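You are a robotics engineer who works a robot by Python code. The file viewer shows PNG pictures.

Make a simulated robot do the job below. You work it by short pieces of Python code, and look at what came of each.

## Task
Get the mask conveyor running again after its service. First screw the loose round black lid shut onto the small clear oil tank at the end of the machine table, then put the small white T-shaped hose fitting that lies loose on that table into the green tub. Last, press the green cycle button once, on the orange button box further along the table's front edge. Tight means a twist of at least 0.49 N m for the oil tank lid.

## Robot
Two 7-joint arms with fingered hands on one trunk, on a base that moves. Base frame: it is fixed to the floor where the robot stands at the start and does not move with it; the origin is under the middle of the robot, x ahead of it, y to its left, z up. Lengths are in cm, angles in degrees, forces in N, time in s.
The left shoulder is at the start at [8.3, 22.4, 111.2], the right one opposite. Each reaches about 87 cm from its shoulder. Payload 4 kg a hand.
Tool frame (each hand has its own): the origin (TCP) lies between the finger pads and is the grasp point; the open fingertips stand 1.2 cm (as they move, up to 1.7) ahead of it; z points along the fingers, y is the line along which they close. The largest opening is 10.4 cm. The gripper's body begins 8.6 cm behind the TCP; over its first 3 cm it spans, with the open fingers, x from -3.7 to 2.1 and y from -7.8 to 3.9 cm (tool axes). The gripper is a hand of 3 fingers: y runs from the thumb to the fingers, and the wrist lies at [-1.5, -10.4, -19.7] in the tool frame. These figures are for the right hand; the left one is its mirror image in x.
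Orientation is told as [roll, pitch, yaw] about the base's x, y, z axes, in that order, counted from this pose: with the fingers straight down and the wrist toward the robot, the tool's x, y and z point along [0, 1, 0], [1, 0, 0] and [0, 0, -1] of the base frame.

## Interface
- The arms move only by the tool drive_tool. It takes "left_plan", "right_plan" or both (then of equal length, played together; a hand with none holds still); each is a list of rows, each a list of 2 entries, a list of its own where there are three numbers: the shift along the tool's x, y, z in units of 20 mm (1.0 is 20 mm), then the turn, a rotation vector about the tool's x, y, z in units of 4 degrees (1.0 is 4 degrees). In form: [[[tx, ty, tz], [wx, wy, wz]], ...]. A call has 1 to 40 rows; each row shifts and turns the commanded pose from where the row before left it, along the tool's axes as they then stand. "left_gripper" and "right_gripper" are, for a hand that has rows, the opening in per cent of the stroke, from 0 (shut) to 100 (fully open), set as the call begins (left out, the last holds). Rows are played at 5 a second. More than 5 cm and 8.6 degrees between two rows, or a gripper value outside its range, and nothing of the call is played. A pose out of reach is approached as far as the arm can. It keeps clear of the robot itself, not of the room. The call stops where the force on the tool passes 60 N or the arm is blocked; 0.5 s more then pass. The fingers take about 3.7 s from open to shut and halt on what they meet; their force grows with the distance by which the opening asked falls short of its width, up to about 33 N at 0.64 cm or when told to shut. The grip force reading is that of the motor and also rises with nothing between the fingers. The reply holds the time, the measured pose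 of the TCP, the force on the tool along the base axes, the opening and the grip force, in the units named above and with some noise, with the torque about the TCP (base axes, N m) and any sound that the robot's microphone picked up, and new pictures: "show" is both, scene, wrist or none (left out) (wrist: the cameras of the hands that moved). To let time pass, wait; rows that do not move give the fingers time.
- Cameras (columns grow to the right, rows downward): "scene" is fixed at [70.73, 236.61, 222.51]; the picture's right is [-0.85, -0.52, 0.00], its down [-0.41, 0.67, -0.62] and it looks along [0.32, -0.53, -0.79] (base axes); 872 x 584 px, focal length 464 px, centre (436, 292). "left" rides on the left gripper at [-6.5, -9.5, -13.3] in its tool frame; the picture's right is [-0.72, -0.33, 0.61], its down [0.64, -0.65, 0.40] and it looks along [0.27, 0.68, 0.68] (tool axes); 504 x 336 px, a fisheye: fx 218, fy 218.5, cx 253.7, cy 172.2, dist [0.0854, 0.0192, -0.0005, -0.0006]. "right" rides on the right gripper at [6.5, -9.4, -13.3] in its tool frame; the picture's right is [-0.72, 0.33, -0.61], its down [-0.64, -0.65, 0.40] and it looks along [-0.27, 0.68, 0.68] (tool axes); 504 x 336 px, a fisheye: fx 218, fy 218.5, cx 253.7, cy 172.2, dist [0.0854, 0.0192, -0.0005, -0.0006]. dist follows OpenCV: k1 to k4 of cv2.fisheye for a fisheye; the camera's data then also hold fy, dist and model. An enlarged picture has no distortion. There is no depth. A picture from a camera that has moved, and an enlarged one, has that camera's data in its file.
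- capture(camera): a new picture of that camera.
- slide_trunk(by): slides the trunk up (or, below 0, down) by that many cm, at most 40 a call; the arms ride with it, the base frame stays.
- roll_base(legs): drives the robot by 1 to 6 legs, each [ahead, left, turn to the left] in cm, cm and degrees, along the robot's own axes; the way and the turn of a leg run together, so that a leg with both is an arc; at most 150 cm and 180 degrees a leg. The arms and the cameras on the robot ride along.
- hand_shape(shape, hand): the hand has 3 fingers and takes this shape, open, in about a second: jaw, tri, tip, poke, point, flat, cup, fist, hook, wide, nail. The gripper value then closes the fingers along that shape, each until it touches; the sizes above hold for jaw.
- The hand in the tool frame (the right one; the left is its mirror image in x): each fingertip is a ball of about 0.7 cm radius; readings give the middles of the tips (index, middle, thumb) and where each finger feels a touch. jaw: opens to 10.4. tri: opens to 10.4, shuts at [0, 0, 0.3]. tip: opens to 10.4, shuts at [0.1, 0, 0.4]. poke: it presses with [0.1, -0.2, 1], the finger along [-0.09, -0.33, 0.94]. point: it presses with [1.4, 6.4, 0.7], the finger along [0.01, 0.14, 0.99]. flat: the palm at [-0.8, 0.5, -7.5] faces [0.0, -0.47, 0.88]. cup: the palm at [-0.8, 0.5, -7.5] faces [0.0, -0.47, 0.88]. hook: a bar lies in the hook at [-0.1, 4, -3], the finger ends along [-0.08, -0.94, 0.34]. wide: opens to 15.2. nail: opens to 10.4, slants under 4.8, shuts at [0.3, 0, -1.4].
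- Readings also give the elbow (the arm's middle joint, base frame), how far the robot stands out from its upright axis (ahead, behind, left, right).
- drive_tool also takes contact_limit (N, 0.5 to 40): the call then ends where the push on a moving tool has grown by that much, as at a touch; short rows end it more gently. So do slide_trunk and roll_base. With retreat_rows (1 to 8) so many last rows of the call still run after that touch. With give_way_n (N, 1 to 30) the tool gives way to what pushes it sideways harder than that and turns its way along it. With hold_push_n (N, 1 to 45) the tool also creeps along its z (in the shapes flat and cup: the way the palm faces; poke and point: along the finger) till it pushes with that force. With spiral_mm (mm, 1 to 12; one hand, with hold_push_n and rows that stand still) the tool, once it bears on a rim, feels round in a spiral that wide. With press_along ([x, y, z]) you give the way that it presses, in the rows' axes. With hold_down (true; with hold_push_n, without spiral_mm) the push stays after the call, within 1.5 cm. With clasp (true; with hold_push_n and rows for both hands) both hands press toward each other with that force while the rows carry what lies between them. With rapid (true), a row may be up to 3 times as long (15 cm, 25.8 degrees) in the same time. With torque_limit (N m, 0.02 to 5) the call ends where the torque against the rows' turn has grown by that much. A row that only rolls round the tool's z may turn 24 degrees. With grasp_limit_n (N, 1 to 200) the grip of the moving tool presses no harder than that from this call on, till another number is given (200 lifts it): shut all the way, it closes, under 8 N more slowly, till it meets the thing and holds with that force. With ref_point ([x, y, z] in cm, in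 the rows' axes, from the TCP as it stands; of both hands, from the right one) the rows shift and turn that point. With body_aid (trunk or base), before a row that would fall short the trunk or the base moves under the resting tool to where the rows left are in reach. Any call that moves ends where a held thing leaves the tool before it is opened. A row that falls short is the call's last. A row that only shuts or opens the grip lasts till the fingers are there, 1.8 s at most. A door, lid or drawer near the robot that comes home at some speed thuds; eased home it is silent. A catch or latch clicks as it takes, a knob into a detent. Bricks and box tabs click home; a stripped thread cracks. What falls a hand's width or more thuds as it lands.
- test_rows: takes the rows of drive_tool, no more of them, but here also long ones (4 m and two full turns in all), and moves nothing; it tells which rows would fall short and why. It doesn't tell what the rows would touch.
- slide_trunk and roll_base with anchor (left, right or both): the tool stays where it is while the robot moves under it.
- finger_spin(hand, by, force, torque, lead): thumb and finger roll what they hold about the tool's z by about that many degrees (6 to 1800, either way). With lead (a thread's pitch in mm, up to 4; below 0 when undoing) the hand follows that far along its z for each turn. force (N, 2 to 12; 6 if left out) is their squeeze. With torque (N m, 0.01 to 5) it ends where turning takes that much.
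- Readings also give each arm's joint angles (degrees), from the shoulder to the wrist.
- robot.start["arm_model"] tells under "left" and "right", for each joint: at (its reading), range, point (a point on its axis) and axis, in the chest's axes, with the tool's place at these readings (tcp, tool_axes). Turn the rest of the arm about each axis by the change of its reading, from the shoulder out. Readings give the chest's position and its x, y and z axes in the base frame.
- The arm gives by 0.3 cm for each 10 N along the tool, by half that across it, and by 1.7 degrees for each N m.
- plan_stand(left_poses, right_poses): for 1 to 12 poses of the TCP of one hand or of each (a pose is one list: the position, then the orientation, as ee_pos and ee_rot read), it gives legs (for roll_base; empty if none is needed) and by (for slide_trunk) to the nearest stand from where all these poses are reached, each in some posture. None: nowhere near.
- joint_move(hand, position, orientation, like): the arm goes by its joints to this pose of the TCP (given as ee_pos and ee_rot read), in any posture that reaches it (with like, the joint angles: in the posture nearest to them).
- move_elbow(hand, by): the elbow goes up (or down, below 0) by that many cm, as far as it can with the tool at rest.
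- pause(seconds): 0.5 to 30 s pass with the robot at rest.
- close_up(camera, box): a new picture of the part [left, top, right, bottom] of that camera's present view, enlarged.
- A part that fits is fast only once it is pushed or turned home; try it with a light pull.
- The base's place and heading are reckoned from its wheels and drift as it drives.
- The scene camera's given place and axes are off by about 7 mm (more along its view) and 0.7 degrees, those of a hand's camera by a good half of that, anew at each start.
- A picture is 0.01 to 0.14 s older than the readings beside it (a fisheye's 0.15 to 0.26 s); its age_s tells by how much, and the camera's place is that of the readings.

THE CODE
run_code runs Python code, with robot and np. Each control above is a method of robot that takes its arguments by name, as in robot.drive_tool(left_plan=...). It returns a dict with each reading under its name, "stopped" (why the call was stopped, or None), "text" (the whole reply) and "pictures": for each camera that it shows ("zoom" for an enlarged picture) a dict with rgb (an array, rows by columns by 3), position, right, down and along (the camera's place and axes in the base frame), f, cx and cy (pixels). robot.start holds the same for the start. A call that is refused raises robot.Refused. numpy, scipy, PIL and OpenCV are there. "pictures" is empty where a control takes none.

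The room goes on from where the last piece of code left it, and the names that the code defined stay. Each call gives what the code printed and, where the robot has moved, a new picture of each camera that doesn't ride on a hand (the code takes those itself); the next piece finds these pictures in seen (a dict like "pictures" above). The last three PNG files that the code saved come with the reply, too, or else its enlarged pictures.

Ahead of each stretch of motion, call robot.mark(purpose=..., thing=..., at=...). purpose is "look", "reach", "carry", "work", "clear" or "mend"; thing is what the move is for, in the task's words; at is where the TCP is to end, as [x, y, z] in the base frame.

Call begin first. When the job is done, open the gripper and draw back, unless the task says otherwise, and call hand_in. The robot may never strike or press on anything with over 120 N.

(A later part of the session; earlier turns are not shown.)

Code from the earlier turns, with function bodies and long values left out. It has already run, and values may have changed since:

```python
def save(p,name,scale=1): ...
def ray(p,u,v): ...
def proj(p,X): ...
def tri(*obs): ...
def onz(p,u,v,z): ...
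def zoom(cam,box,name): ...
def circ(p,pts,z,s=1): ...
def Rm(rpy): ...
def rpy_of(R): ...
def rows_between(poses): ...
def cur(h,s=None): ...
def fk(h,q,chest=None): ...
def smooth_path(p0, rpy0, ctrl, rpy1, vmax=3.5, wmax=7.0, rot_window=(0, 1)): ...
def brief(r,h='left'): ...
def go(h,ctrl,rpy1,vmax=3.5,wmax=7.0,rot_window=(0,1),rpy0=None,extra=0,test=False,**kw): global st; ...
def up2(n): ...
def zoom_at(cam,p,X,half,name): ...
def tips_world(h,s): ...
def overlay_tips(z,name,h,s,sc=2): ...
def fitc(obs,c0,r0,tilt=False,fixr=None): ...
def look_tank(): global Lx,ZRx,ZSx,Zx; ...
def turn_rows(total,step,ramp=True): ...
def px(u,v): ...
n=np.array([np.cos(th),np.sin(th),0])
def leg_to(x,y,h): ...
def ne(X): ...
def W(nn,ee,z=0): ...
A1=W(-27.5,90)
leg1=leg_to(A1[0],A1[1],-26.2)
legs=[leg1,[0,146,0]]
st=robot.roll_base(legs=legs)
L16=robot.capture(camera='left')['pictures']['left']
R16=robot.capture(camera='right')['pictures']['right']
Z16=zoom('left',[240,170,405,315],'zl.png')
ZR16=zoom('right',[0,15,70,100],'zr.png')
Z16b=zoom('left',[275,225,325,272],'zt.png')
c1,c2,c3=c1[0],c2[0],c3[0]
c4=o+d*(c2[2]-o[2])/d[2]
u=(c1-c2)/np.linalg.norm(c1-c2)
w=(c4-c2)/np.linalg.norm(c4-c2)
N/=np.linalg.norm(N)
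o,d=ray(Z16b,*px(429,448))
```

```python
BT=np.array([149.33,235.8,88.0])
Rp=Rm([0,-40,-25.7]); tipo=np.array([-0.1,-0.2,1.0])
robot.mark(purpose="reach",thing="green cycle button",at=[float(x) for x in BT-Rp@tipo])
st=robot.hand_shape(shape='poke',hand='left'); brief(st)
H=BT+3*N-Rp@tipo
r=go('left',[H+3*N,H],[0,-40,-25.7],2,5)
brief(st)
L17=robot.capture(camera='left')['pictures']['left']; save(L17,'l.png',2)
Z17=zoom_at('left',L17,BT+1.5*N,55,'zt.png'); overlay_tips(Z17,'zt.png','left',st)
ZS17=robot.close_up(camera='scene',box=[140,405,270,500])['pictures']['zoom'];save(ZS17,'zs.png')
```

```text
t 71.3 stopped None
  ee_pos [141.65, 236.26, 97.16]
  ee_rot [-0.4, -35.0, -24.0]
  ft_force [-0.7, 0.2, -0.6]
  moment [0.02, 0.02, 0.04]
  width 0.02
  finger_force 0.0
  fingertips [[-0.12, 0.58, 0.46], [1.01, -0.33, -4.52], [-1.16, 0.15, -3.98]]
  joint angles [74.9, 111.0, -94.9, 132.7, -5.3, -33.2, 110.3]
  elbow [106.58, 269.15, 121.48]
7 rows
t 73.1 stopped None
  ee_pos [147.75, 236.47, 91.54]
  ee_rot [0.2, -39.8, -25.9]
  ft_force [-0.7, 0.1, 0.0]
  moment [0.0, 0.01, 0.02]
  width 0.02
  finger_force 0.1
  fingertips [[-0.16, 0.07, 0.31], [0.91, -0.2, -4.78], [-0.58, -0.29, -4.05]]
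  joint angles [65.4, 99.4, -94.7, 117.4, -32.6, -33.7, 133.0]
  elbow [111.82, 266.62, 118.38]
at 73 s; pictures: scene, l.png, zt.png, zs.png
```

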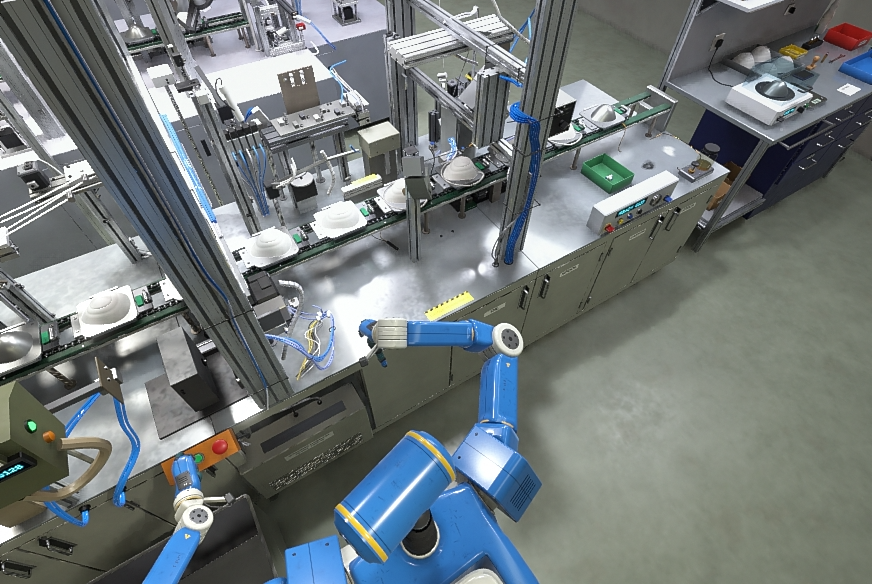

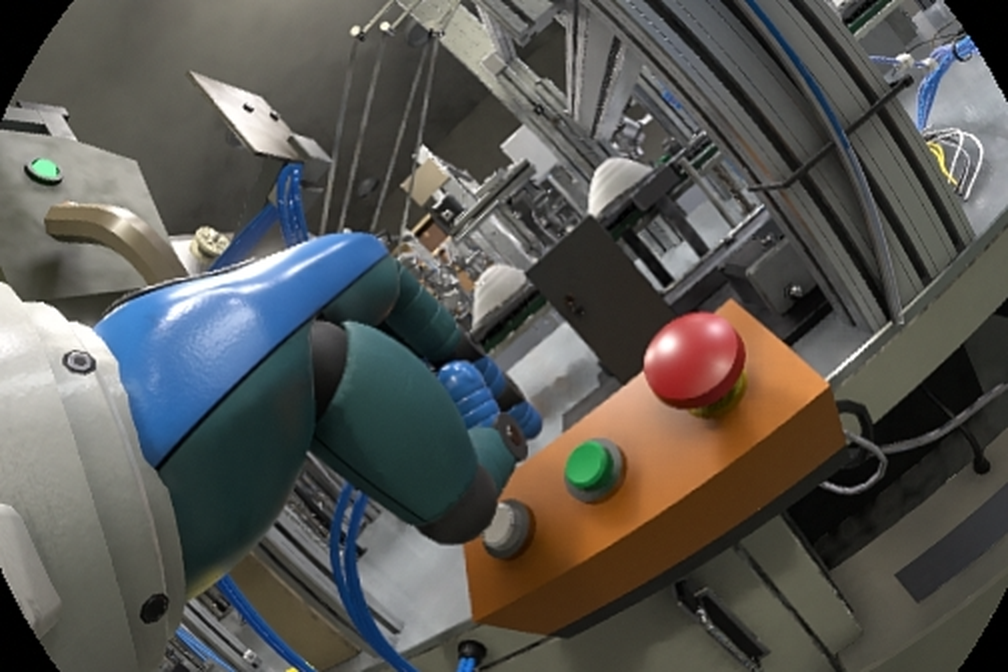

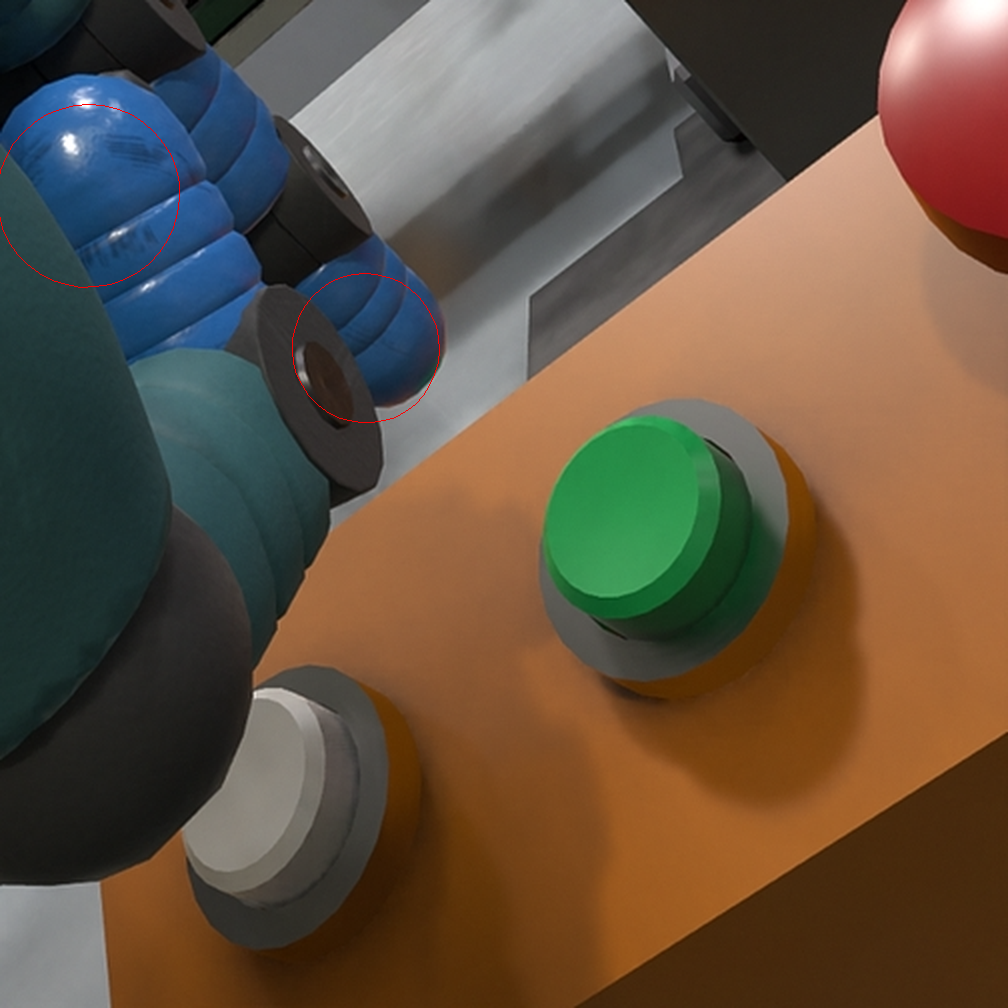

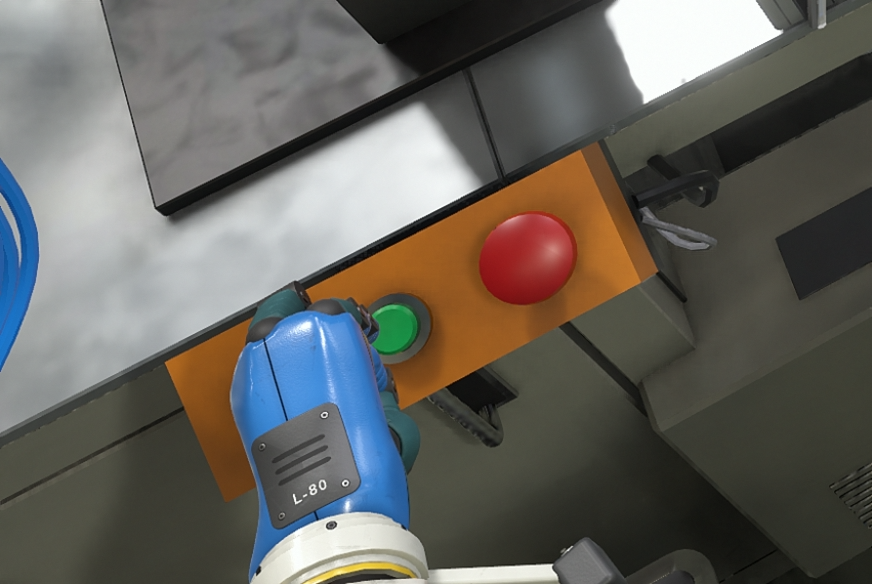

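```python
print(tri((Z16b,*px(429,448)),(Z17,*px(622,510))))
o,d=ray(Z17,*px(622,510)); X=o+d*((BT-o)@N)/(d@N); print(X)
tp=tips_world('left',st)[0]
for B_ in (BT,X,tri((Z16b,*px(429,448)),(Z17,*px(622,510)))[0]): print('tip centre rel. button u,w,N',((tp-B_)@u).round(2),((tp-B_)@w).round(2),((tp-B_)@N).round(2))
ZR17=zoom('right',[0,15,45,85],'zr.png');up2('zr.png')
D0=robot.close_up(camera='scene',box=[580,160,690,240])['pictures']['zoom'];save(D0,'d0.png')
Sb=robot.capture(camera='scene')['pictures']['scene']
```

```text
(array([149.04, 235.6 ,  88.05]), [0.24, 0.24])
[149.00581846 235.37676261  87.94947913]
tip centre rel. button u,w,N 0.09 -0.24 3.65
tip centre rel. button u,w,N 0.21 0.28 3.65
tip centre rel. button u,w,N 0.23 0.06 3.53
1.44 times; it has an f, cx and cy of its own (504, 504, 3) {'position': array([113.55, 198.43, 122.32]), 'right': array([ 0.0114, -0.7891,  0.6142]), 'down': array([-0.8558, -0.3253, -0.4021]), 'along': array([ 0.5172, -0.5211, -0.679 ]), 'f': 313.7, 'cx': 672.5, 'cy': 672.5, 'age_s': 0.186}
at 73 s; pictures: zr.png, d0.png
```

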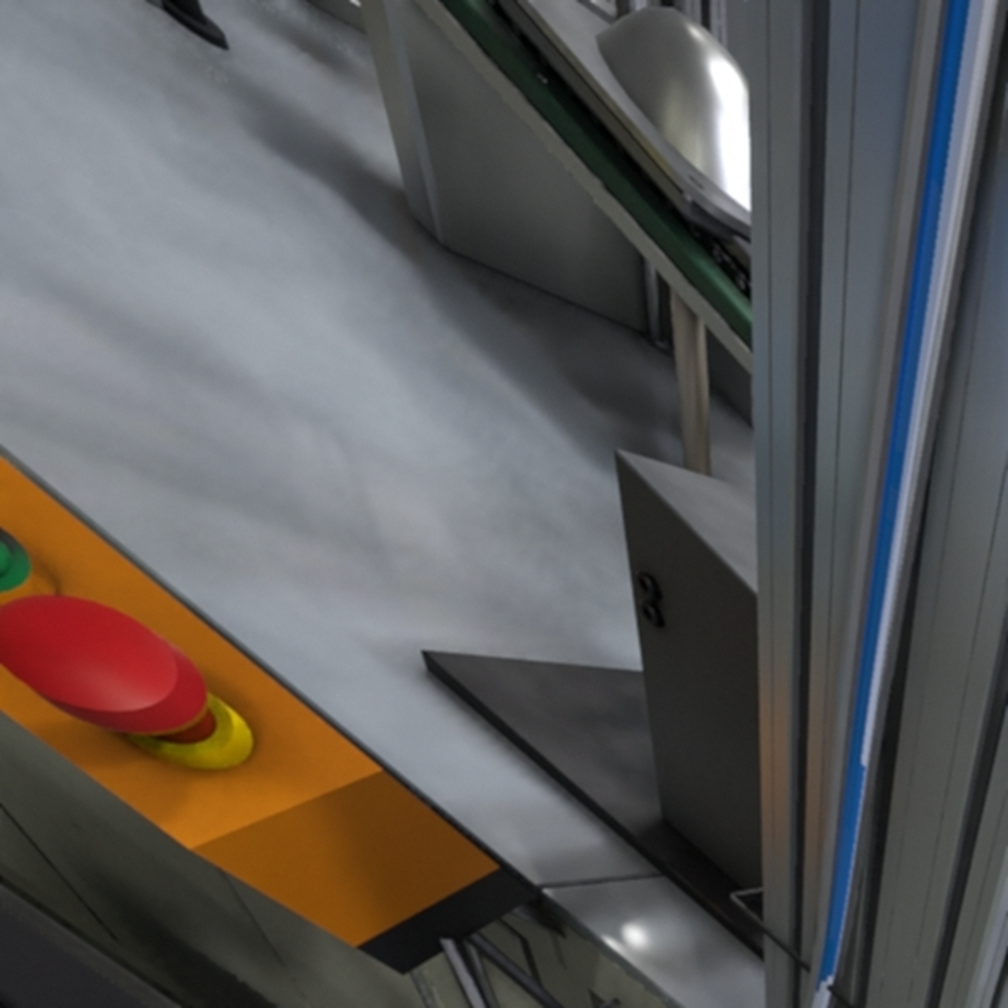

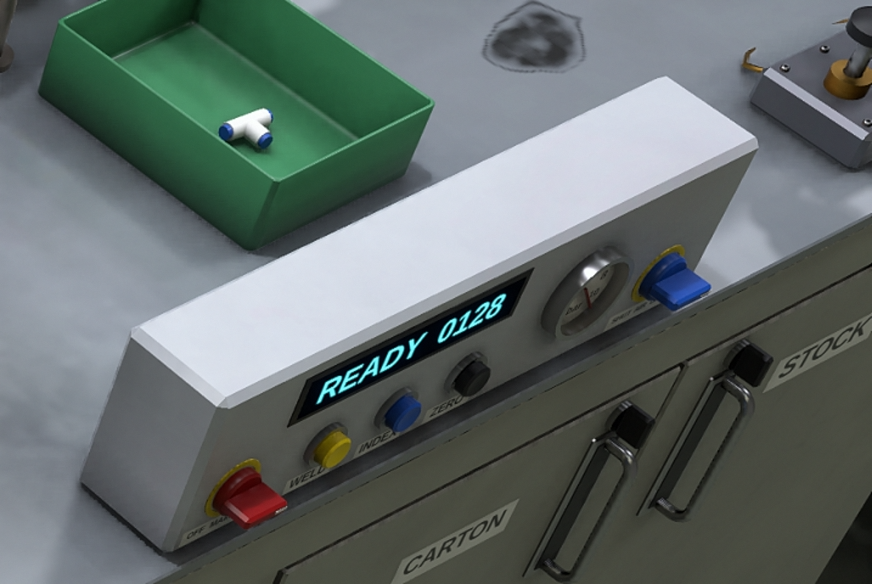

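```python
p,Rc=cur('left')
robot.mark(purpose="work",thing="green cycle button",at=[float(x) for x in p-3.5*N])
steps=[0.4,0.5,0.5,0.5,0.45,0.3]+[0.2]*8
P=[p.copy()];lat=(-0.2*u-0.15*w)/4
for i,s in enumerate(steps): P.append(P[-1]-s*N+(lat if i<4 else 0))
for s in (0.8,1.5,1.8,1.5,0.7): P.append(P[-1]+s*N)
rows=rows_between([(x,Rc) for x in P])
t=robot.test_rows(left_plan=rows)['text'];print(t)
if 'every row' in t:
    st=robot.drive_tool(left_plan=rows,contact_limit=10,retreat_rows=5); print(st['text'])
    L18=robot.capture(camera='left')['pictures']['left']; save(L18,'l.png',2)
    D1=robot.close_up(camera='scene',box=[580,160,690,240])['pictures']['zoom'];save(D1,'d0.png')
    ZC=zoom('scene',[0,290,360,530],'zc.png')
```

```text
every row is in reach
left fingertips at the last pose, as now bent (base frame): [[147.0, 236.7, 93.1], [144.3, 239.2, 96.7], [144.0, 237.6, 96.2]]
time_s: 77.9
left_ee_pos: [146.44, 237.1, 94.23]
left_ee_rot: [0.2, -39.8, -25.9]
left_ft_force: [0.5, 0.0, -0.4]
left_moment: [0.01, -0.02, 0.01]
left_width: 0.02
left_finger_force: 0.1
left_shape: poke
left_fingertips: [[-0.16, 0.07, 0.31], [0.91, -0.2, -4.78], [-0.58, -0.29, -4.05]]
left_joint angles: [65.1, 103.9, -91.6, 121.6, -28.3, -32.1, 129.2]
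left_elbow: [109.86, 268.07, 119.29]
right_ee_pos: [119.65, 188.78, 109.01]
right_ee_rot: [-0.1, 0.1, -23.8]
right_ft_force: [-0.5, -0.6, -0.6]
right_moment: [-0.02, -0.03, 0.01]
right_width: 10.37
right_finger_force: 0.1
right_shape: jaw
right_fingertips: [[0.62, 5.73, 0.25], [-1.14, 5.92, 0.41], [0.07, -5.83, 0.2]]
right_joint angles: [72.8, 61.0, -35.3, 117.4, -111.2, 102.7, -118.2]
right_elbow: [89.44, 171.56, 113.97]
left joints allow a turn about the tool's z of: [20.0, -110.0]
a touch in row 14; it went on from row 15
trunk travel left (down, up): [-52.3, 41.7]
robot x, y, heading: [76.19, 224.34, -23.9]
stands out: [61.5, 33.6, 60.6, 50.9]
chest position: [76.69, 224.49, 110.83]
chest axes: [[0.9157, -0.4019, -0.0023], [0.4019, 0.9157, -0.0008], [0.0025, -0.0002, 1.0]]
heard: click
2.42 times; it has an f, cx and cy of its own (584, 872, 3) {'position': array([ 70.73, 236.61, 222.51]), 'right': array([-0.853, -0.522,  0.   ]), 'down': array([-0.4099,  0.6698, -0.6191]), 'along': array([ 0.3232, -0.5281, -0.7853]), 'f': 1124.8, 'cx': 1056.1, 'cy': 6.2, 'age_s': 0.043}
at 78 s; pictures: scene, l.png, d0.png, zc.png
```

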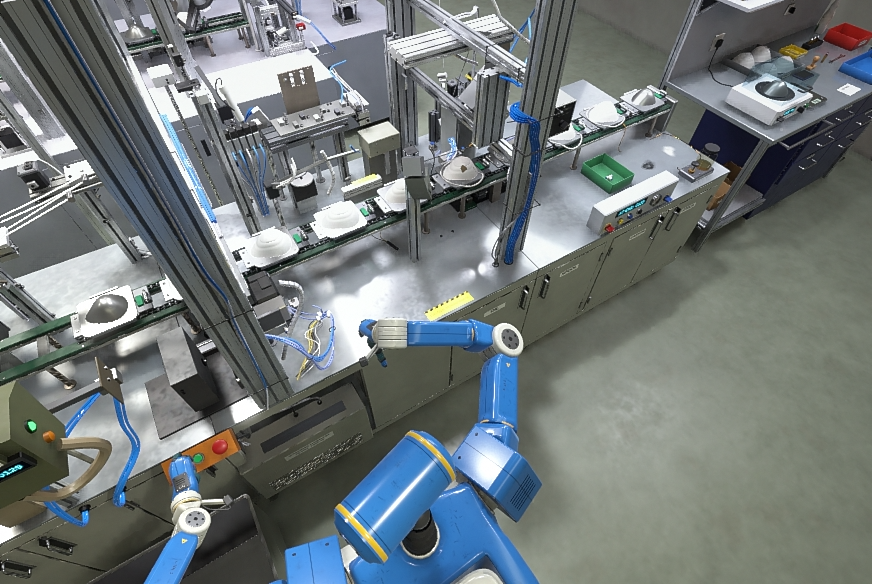

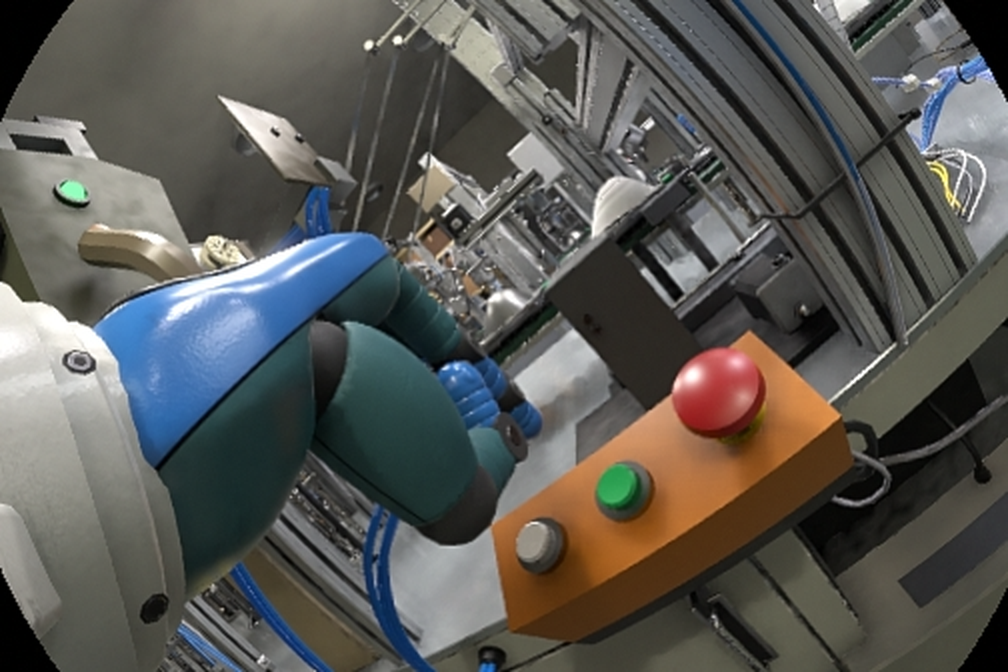

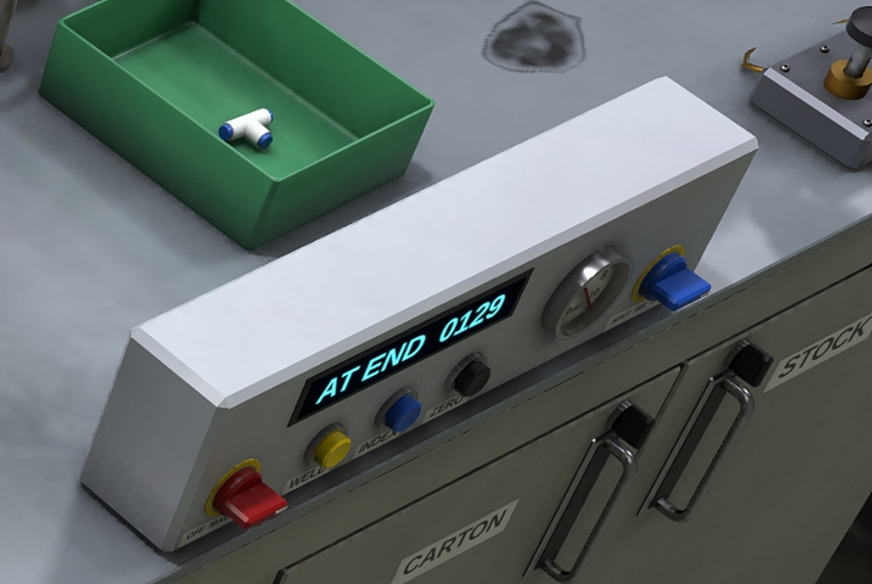

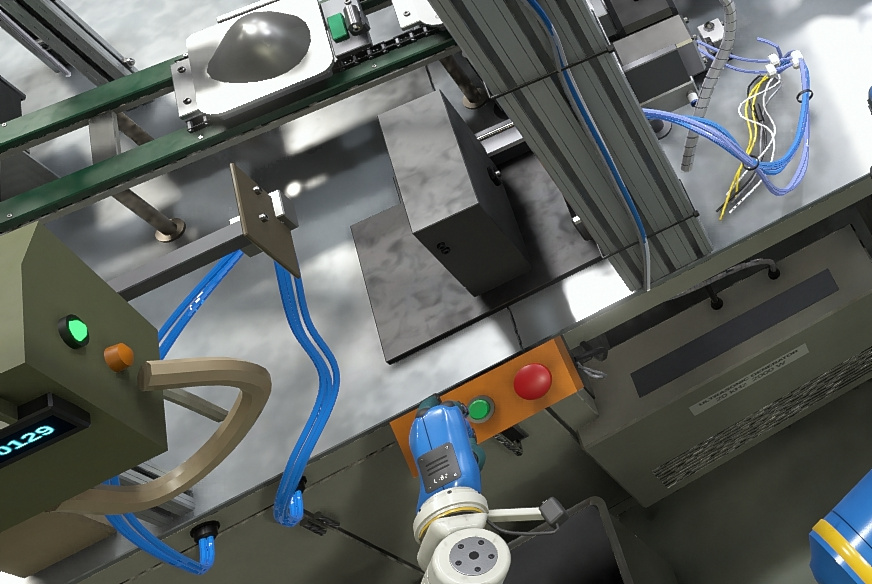

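```python
p,Rc=cur('left')
Q=p+7*N-2*n
robot.mark(purpose="clear",thing="green cycle button",at=[float(x) for x in Q])
r=go('left',[Q],[0,-33,-25.7],2.5,5)
if r:
    st=robot.hand_shape(shape='jaw',hand='left'); brief(st)
F=robot.close_up(camera='scene',box=[570,120,750,240])['pictures']['zoom'];save(F,'d0.png')
ZC=zoom('scene',[0,290,360,530],'zc.png')
```

```text
5 rows
t 80.8 stopped None
  ee_pos [142.13, 239.36, 100.25]
  ee_rot [-0.2, -33.0, -25.4]
  ft_force [-0.1, -0.7, 0.0]
  moment [0.02, 0.02, -0.04]
  width 9.44
  finger_force 0.0
  fingertips [[-0.61, 5.47, 0.33], [1.1, 5.26, 0.4], [-0.05, -5.71, 0.18]]
  joint angles [69.6, 117.8, -84.9, 130.2, 7.7, -22.4, 99.9]
  elbow [103.08, 270.04, 122.8]
2.42 times; it has an f, cx and cy of its own (584, 872, 3) {'position': array([ 70.73, 236.61, 222.51]), 'right': array([-0.853, -0.522,  0.   ]), 'down': array([-0.4099,  0.6698, -0.6191]), 'along': array([ 0.3232, -0.5281, -0.7853]), 'f': 1124.8, 'cx': 1056.1, 'cy': 6.2, 'age_s': 0.063}
at 82 s; pictures: scene, d0.png, zc.png
```

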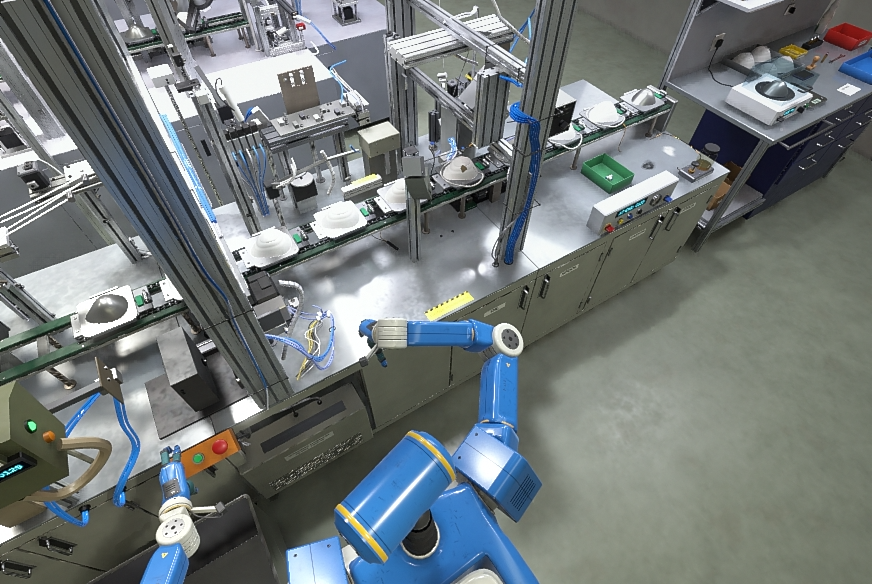

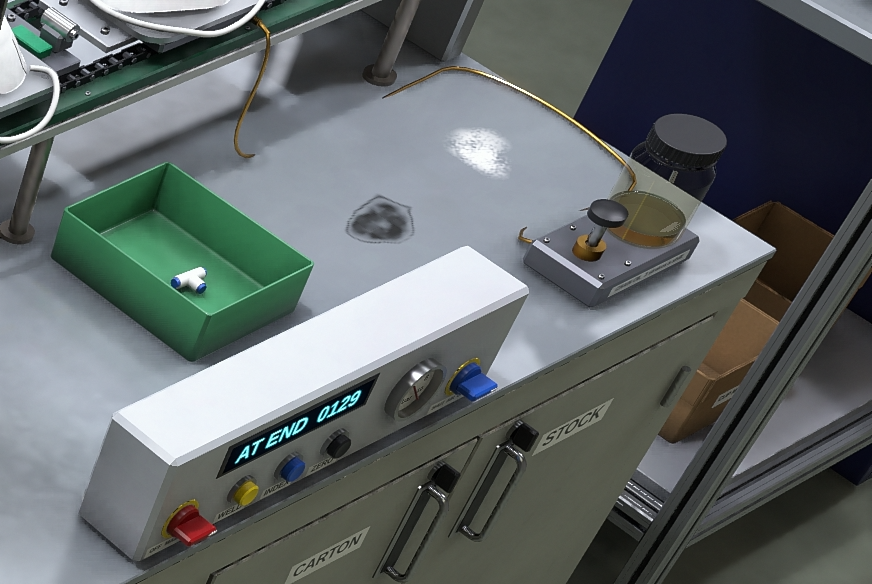

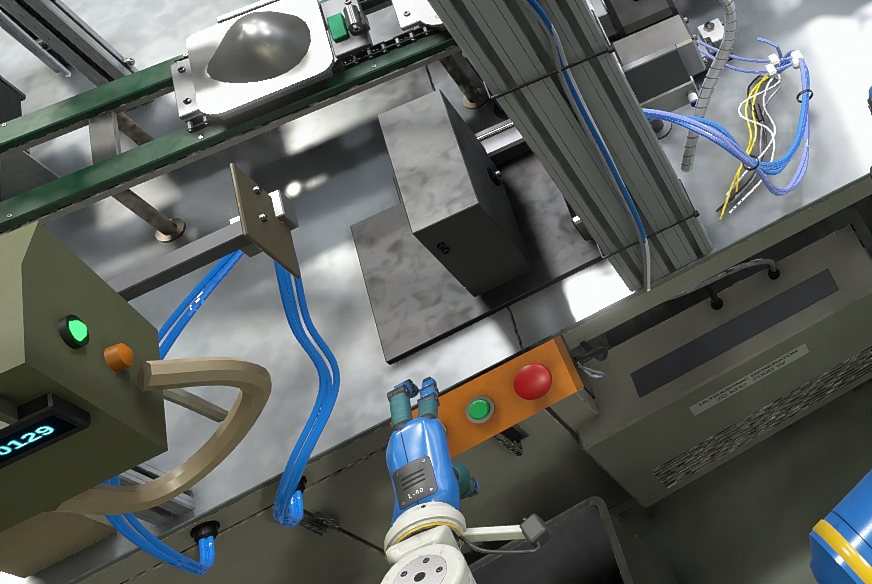

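Request:
hand_in()

```text
Handed in.
```

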